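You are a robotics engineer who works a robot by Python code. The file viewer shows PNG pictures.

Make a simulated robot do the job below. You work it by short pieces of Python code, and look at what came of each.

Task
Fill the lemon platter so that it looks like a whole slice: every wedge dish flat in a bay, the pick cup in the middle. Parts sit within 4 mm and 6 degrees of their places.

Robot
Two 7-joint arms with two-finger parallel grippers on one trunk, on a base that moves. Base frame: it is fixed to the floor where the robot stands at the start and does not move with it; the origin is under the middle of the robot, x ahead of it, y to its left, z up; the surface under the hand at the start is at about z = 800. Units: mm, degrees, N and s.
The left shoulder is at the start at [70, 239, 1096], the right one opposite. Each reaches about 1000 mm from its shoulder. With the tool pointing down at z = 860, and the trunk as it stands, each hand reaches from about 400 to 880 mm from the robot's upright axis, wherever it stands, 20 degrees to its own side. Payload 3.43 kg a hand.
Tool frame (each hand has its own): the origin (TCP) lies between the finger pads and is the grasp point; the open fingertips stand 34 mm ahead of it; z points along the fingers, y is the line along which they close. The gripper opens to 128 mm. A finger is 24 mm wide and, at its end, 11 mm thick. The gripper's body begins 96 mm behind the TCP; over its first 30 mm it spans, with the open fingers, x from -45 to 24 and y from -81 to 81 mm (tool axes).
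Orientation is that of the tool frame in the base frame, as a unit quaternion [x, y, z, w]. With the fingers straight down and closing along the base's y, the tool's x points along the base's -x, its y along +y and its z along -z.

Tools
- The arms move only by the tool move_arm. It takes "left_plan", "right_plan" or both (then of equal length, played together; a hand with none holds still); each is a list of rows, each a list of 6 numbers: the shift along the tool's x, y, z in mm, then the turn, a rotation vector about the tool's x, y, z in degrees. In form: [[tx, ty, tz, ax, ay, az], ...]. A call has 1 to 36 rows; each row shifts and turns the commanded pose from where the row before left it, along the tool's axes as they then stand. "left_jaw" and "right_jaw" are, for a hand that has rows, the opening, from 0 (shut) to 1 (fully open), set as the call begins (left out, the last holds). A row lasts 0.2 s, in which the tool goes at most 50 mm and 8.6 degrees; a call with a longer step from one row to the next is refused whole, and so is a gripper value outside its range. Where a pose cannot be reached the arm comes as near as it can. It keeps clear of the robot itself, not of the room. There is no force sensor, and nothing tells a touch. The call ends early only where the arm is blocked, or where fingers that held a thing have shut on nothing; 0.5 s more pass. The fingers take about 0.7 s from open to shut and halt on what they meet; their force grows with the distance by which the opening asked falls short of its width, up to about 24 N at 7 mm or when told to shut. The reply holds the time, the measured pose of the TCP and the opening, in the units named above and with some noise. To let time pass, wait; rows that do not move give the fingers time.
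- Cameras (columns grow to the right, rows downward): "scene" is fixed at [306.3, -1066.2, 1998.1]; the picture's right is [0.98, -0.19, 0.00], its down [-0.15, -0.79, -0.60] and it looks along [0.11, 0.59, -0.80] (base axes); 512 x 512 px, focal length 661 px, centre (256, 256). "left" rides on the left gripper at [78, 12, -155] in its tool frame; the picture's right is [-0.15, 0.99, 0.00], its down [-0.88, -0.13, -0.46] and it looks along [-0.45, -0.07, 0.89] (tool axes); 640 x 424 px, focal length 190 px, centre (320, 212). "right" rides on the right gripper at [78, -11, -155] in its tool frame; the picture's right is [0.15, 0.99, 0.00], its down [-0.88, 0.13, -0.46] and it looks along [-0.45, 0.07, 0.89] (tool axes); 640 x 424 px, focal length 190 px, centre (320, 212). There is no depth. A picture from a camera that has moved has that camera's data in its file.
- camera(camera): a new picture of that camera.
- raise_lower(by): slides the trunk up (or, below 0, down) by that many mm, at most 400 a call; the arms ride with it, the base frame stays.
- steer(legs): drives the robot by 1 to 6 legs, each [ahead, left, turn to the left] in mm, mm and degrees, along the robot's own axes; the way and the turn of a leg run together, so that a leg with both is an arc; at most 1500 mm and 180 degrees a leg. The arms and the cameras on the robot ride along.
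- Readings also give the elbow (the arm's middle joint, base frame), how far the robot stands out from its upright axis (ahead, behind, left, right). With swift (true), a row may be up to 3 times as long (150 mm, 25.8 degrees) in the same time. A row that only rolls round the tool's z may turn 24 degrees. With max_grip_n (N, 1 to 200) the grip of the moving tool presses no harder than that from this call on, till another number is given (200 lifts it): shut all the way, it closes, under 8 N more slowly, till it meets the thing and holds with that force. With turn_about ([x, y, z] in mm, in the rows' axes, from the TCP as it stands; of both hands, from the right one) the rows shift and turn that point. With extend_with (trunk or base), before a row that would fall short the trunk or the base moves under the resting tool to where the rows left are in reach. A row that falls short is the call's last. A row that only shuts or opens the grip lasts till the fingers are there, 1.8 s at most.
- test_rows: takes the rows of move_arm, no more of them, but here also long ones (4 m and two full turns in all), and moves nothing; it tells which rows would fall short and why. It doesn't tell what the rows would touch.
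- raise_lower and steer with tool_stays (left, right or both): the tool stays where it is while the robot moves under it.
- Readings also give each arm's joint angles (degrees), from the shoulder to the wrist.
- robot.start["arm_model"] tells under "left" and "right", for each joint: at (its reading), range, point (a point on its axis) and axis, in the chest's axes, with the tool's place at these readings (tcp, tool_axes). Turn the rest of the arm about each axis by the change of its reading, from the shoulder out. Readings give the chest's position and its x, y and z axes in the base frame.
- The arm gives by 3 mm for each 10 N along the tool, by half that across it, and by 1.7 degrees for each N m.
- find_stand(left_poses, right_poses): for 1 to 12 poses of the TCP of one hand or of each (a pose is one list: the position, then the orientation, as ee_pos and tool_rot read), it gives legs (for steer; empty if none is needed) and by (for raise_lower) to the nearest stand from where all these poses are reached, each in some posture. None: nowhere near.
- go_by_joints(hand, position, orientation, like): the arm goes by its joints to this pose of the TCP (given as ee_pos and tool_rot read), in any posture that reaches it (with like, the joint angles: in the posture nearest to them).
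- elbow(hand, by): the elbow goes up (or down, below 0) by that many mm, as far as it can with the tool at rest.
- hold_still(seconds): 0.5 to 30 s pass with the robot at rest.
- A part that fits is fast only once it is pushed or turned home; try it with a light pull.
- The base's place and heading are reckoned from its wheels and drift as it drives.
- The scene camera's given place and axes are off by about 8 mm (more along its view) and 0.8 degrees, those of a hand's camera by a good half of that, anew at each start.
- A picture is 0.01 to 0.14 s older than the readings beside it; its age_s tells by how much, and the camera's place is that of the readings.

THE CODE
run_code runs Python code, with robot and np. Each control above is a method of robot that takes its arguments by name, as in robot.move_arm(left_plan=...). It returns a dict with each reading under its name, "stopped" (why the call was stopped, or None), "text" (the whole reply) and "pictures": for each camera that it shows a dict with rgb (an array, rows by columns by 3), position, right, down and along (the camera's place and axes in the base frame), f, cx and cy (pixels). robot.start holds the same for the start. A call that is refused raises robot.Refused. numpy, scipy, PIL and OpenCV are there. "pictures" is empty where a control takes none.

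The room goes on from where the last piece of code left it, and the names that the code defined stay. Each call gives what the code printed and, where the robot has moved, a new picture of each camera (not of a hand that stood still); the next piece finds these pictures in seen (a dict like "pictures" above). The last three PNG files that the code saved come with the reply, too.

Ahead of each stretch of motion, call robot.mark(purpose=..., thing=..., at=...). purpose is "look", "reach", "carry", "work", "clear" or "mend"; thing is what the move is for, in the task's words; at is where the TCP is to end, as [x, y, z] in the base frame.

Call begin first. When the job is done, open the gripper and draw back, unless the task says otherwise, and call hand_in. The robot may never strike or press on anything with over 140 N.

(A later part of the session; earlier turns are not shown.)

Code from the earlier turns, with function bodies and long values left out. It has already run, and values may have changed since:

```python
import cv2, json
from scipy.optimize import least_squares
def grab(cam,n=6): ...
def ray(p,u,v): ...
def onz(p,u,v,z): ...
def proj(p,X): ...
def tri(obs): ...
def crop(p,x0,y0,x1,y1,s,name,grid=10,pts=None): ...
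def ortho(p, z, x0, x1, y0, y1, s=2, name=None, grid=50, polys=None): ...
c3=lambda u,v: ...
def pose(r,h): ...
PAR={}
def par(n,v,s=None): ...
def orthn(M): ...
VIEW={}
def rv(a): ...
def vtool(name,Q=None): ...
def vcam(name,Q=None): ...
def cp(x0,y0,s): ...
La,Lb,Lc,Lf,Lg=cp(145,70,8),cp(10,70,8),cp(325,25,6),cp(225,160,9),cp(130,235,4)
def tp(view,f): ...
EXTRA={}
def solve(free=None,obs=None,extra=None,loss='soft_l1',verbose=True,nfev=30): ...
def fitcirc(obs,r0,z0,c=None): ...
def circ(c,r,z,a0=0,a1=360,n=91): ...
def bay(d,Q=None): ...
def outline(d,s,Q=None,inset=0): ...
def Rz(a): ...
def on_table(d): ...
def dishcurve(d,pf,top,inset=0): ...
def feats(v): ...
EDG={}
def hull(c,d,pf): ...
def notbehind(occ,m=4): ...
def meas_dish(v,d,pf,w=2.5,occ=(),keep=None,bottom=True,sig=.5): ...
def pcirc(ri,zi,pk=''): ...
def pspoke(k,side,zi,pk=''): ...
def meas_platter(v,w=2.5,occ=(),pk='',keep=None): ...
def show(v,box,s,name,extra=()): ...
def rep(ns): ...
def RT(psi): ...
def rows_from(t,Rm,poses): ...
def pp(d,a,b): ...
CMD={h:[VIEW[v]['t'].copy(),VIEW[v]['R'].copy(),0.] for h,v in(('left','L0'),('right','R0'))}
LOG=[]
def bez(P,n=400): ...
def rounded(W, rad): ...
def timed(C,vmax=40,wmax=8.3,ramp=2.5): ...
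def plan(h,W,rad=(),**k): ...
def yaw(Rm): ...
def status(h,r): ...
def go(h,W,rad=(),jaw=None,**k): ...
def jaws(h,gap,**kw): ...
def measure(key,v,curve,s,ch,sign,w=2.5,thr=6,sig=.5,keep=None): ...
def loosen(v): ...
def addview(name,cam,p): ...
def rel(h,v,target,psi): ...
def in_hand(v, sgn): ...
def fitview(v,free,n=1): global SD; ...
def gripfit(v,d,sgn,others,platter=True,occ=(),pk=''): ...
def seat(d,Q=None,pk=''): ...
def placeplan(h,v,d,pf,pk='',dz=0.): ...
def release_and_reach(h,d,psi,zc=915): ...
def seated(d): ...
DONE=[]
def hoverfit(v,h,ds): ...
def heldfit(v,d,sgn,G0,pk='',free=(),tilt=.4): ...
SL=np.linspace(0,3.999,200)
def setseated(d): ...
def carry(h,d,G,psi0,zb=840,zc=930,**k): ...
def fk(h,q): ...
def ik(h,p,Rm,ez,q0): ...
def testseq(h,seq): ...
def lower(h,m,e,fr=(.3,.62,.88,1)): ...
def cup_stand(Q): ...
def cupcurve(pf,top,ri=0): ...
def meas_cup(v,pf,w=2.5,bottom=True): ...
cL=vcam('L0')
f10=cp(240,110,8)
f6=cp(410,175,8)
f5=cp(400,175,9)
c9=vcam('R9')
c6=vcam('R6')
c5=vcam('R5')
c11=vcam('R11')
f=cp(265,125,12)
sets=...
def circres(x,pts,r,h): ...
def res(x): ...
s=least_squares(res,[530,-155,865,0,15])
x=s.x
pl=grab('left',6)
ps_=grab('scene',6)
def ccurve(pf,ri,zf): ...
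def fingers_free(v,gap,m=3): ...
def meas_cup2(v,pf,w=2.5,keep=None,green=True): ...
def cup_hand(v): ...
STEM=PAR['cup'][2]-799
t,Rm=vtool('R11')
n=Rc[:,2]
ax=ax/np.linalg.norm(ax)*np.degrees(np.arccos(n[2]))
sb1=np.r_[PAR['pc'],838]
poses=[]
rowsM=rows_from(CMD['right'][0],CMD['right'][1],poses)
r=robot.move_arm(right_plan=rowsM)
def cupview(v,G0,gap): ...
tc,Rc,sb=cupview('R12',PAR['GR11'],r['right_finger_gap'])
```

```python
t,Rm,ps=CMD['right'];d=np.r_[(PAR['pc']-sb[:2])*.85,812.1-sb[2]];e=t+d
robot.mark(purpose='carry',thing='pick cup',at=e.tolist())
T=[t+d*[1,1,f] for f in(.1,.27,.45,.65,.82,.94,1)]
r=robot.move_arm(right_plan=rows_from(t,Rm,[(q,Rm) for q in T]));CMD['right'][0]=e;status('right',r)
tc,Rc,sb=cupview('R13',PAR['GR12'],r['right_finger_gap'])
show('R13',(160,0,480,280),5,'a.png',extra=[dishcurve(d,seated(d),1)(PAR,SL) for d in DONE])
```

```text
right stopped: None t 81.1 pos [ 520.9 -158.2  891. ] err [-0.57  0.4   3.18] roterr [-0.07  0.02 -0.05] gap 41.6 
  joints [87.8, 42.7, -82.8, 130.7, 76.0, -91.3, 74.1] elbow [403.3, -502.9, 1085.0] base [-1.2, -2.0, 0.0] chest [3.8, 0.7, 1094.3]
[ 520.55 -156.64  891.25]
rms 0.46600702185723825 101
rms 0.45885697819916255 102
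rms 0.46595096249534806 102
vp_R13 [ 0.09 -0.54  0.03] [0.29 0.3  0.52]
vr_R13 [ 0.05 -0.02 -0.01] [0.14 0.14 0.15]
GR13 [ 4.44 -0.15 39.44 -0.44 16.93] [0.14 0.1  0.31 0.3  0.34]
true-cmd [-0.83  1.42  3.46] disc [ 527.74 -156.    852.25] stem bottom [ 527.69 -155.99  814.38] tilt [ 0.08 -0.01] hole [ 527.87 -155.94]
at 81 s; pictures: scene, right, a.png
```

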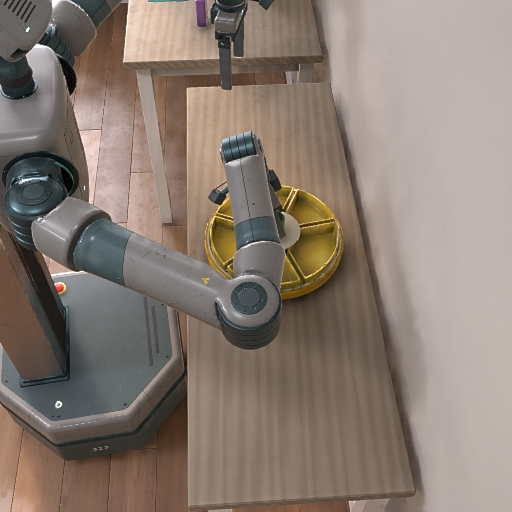

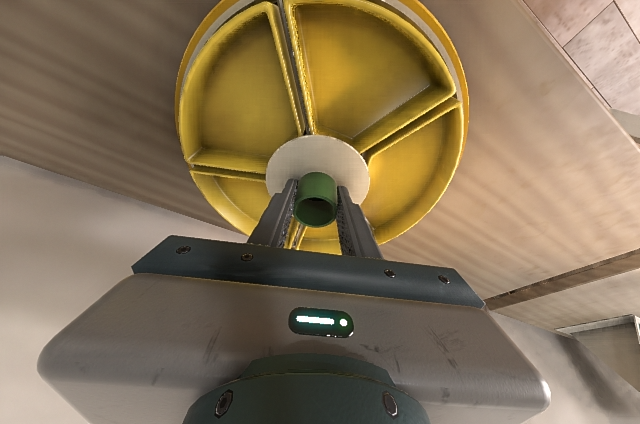

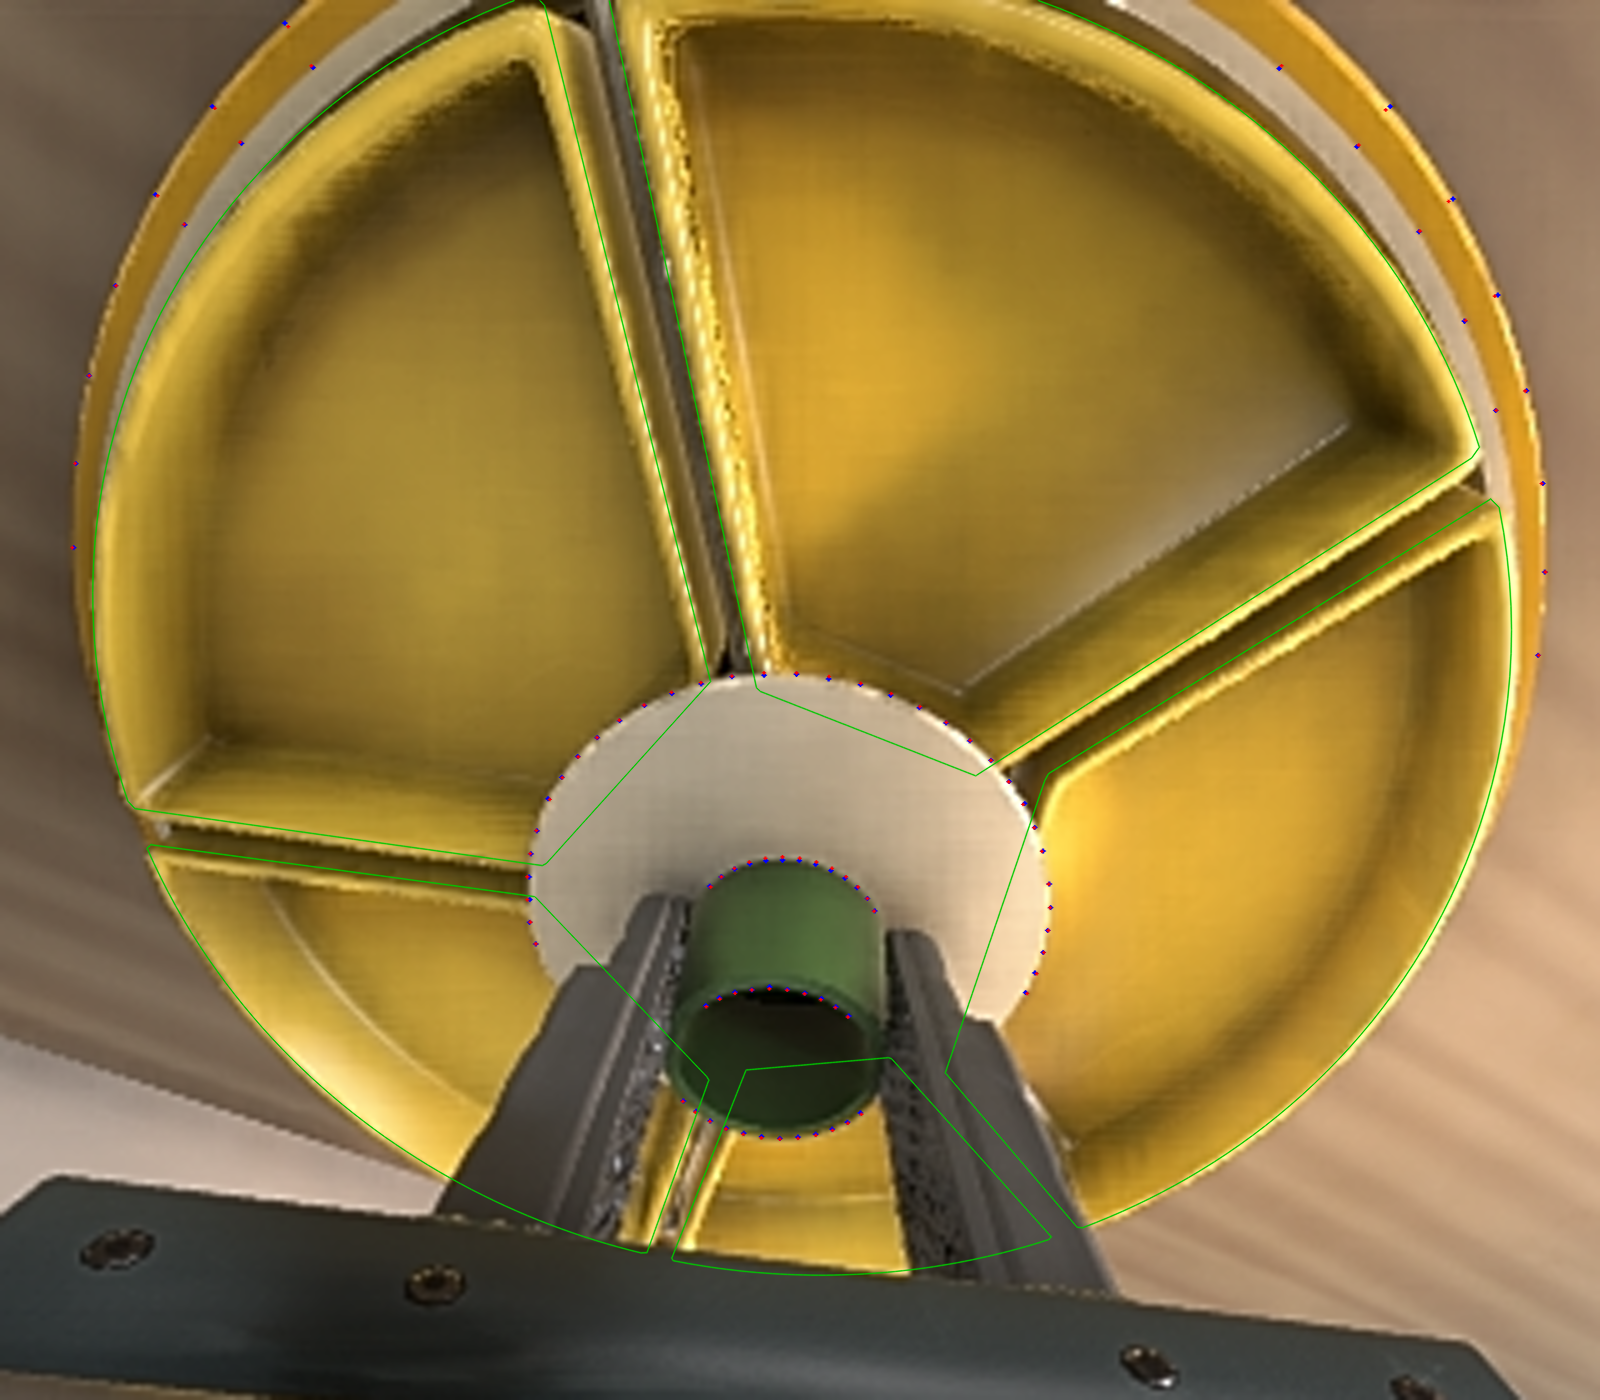

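```python
t,Rm,ps=CMD['right'];t1=t+[0,0,4];e=t1-Rm[:,2]*165
robot.mark(purpose='clear',thing='pick cup',at=e.tolist())
r=robot.move_arm(right_plan=rows_from(t,Rm,[(t1,Rm)]),right_jaw=76/128);CMD['right'][0]=t1;status('right',r)
assert r['right_finger_gap']>60
T=[t1+(e-t1)*f for f in(.05,.17,.35,.57,.78,.93,1)]
r=robot.move_arm(right_plan=rows_from(t1,Rm,[(q,Rm) for q in T]),right_jaw=1);CMD['right'][0]=e;status('right',r)
addview('R14','right',grab('right',8));addview('S2','scene',grab('scene',6));addview('L14','left',grab('left',6))
par('cupF',[*PAR['pc'],852,0,0],[4,4,4,4,4]);pfF=lambda Q:(Q['cupF'][:3],rv(np.r_[Q['cupF'][3:],0]));oc=[(d,seated(d)) for d in DONE]
for it in range(3):
    meas_platter('R14',w=3-it*.5,occ=oc,keep=lambda X,c:np.linalg.norm(X[:,:2]-PAR['pc'],axis=1)>100)
    meas_cup2('R14',pfF,w=3.5-it*.7,keep=fingers_free('R14',128));fitview('R14',['cupF'])
rep(['vp_R14','cupF','pc'])
show('R14',(210,20,430,230),7,'a.png',extra=[dishcurve(d,seated(d),1)(PAR,SL) for d in DONE])
show('L14',(420,0,640,135),7,'b.png',extra=[dishcurve(d,seated(d),1)(PAR,SL) for d in DONE]+[circ(PAR['pc'],57.4,852)])
show('S1',(195,170,355,310),9,'c.png',extra=[dishcurve(d,seated(d),1)(PAR,SL) for d in DONE])
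```

```text
right stopped: None t 82.7 pos [ 522.1 -160.1  892.9] err [ 0.63 -1.5   1.08] roterr [-0.07  0.02 -0.05] gap 75.9 
  joints [87.9, 42.8, -82.7, 130.6, 76.3, -91.3, 73.9] elbow [406.5, -508.5, 1088.5] base [-1.2, -2.0, 0.0] chest [4.1, 0.6, 1094.2]
right stopped: None t 84.6 pos [ 476.4 -169.4 1049.9] err [ 1.52 -0.99  0.1 ] roterr [-0.1   0.13  0.06] gap 128.0 
  joints [104.2, 42.9, -72.2, 131.1, 99.6, -99.9, 76.6] elbow [393.7, -509.0, 1187.8] base [-1.2, -2.0, 0.0] chest [4.8, -0.1, 1094.9]
rms 0.48486787383606406 153
rms 0.4902770452759174 152
rms 0.5044014024374756 152
vp_R14 [ 0.43 -1.17 -0.67] [0.5  0.53 0.73]
cupF [ 527.35 -156.83  852.3     0.16    0.25] [0.4  0.28 0.99 0.39 0.37]
pc [ 527.87 -155.94] None
at 85 s; pictures: scene, right, a.png, b.png, c.png
```

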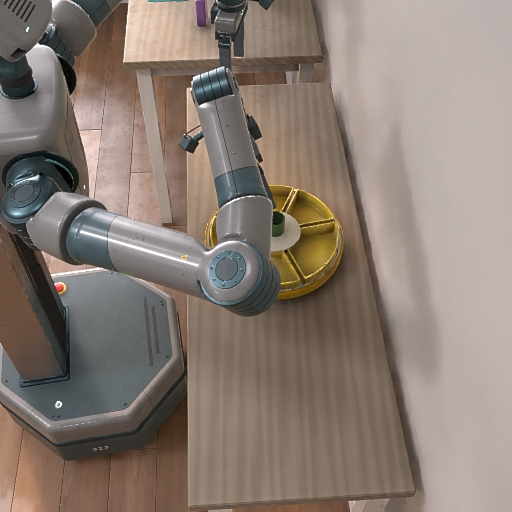

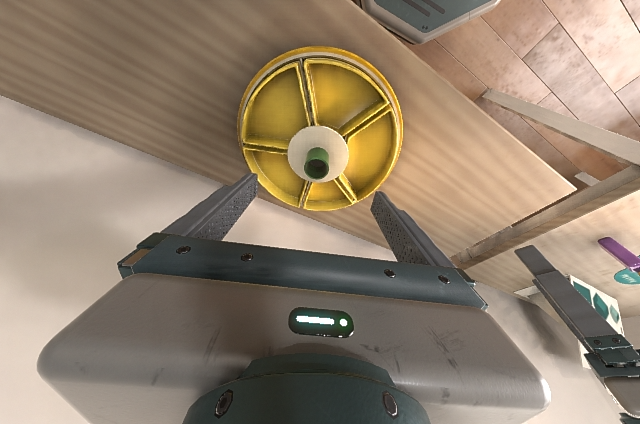

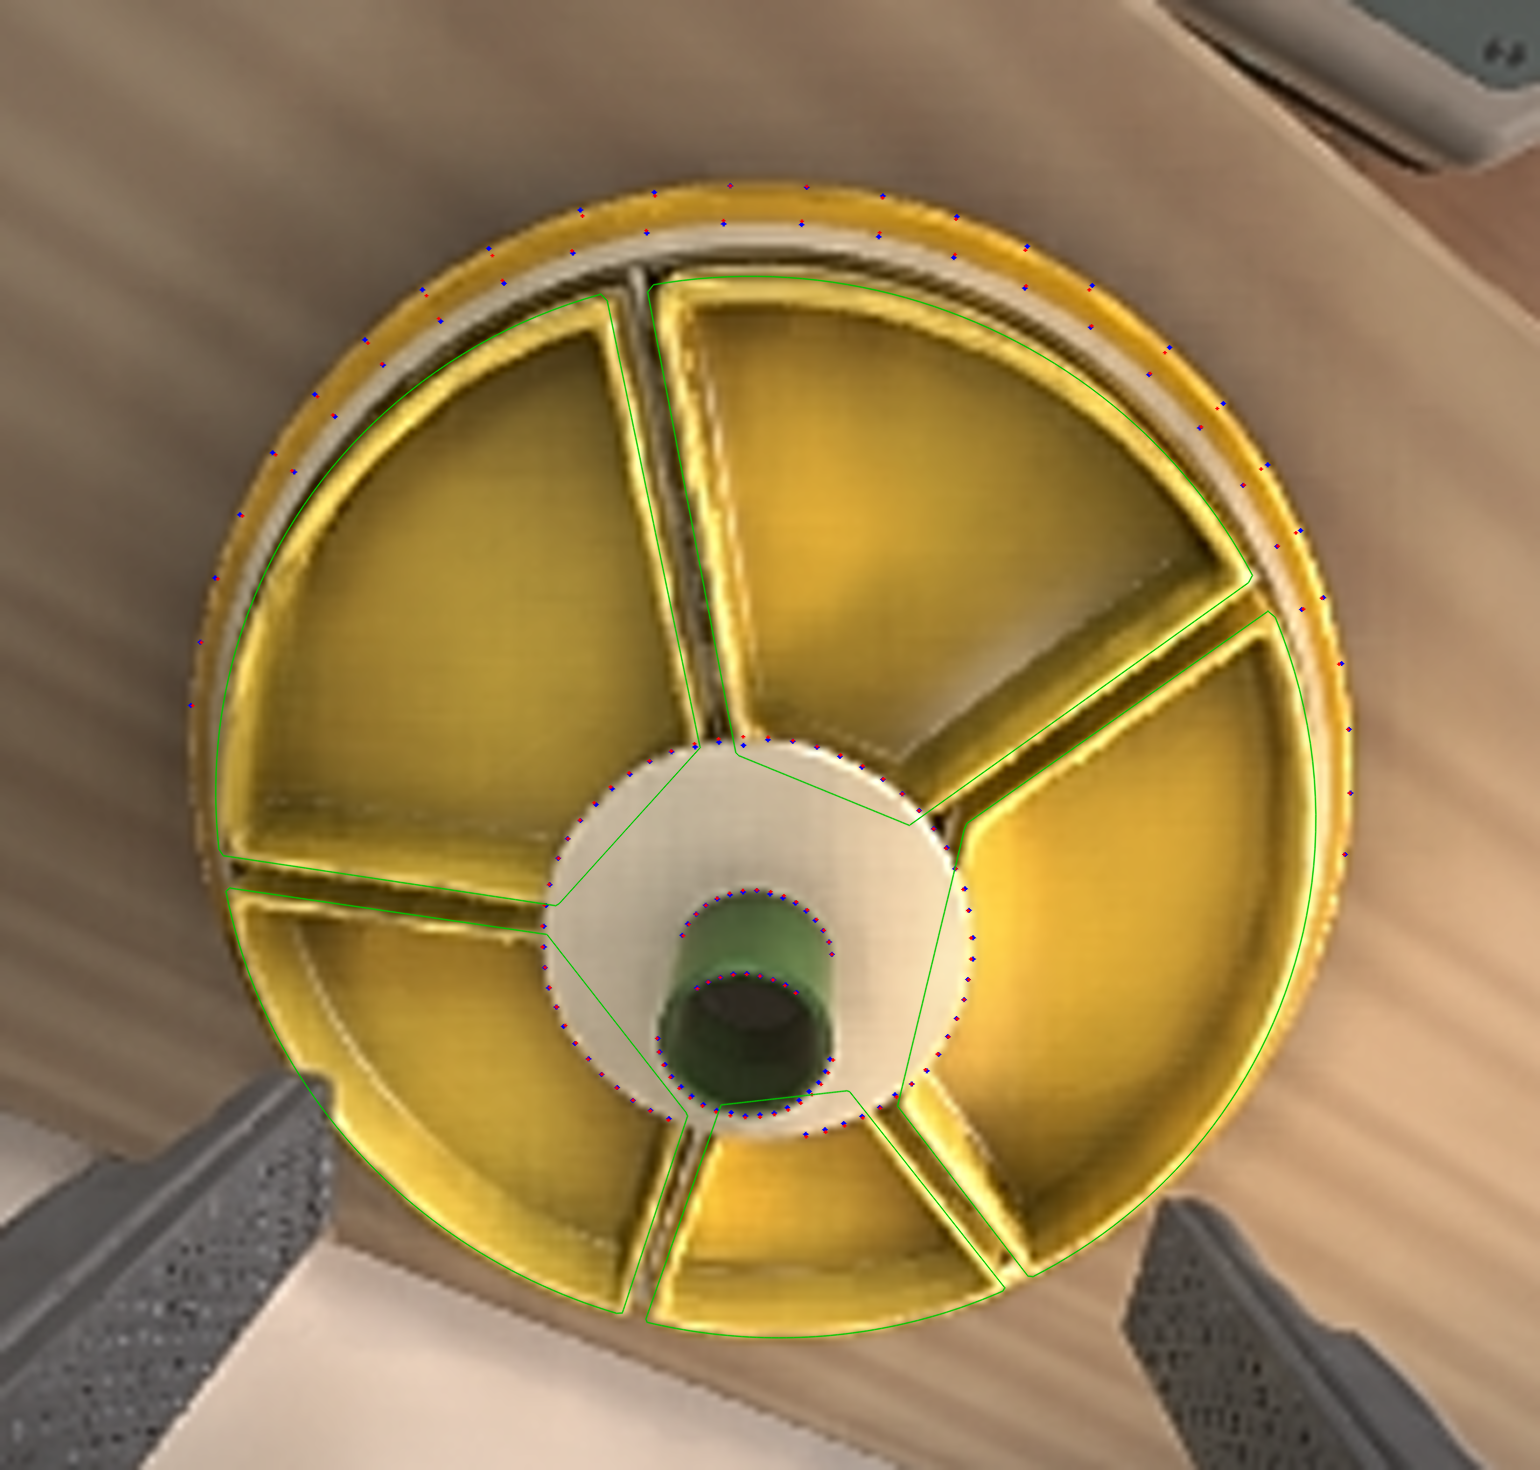

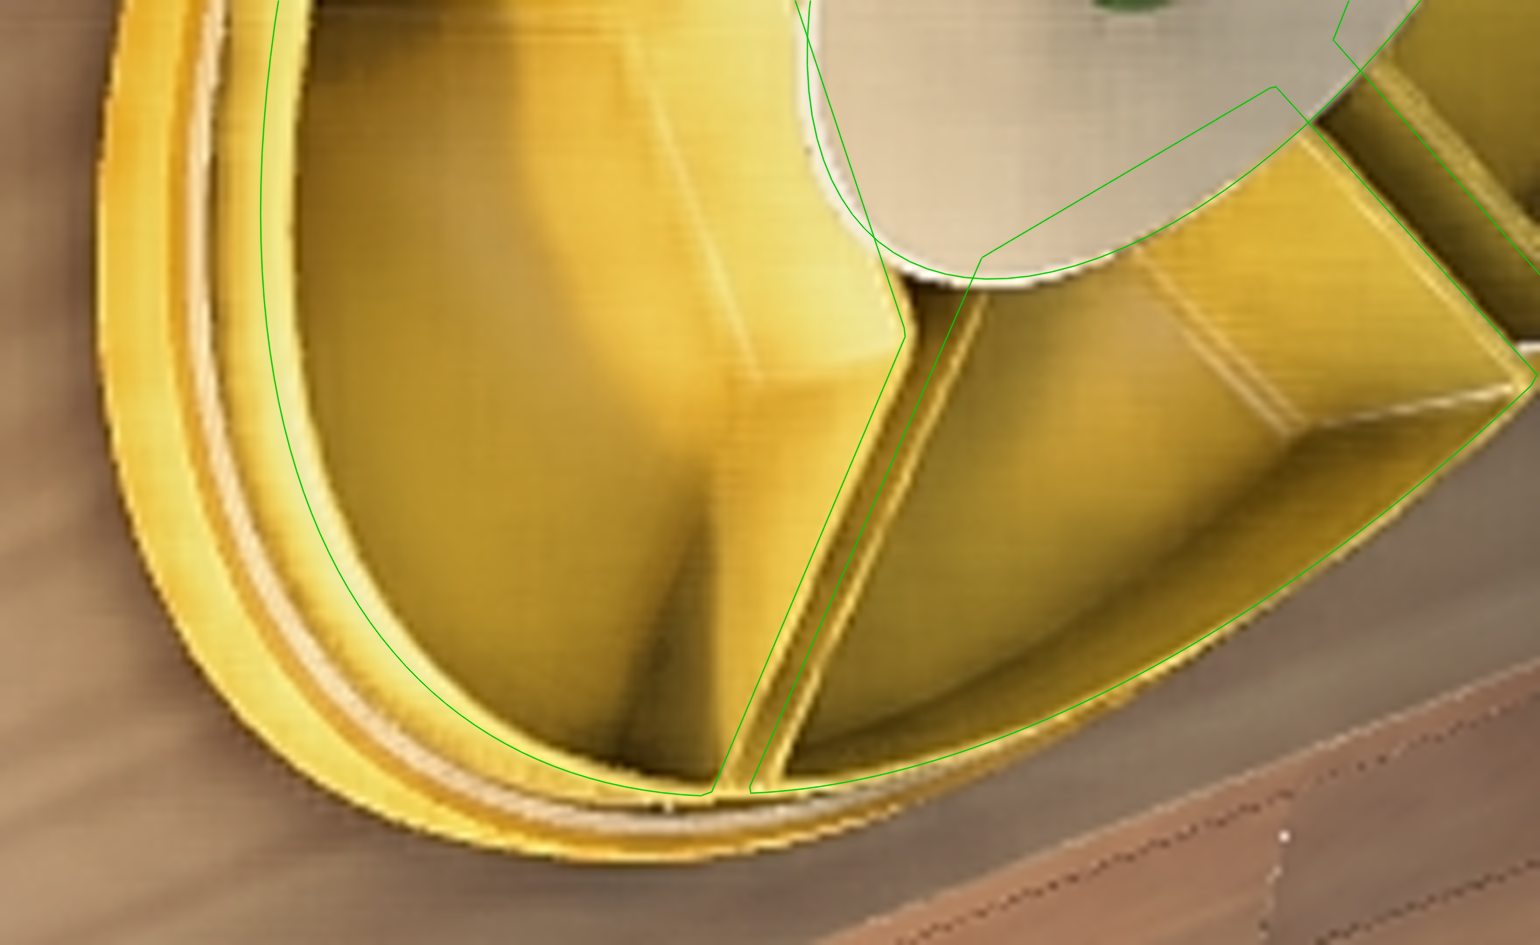

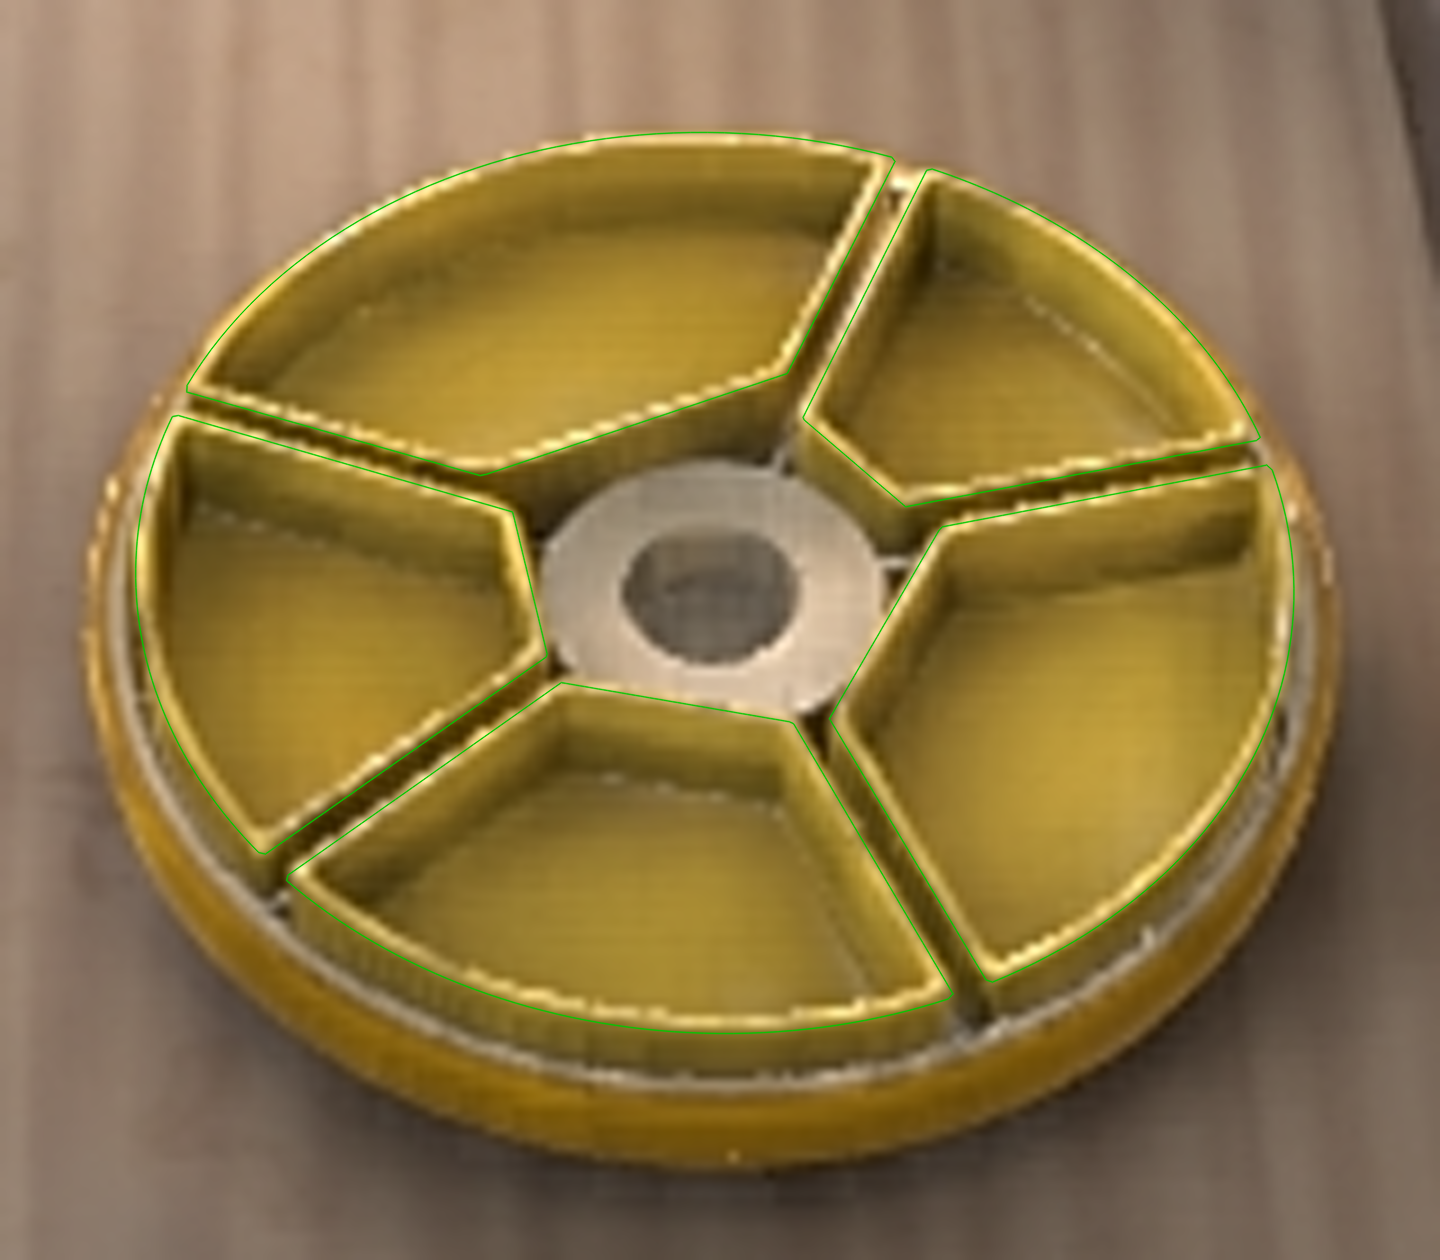

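Request:
hand_in()

```text
Handed in.
```

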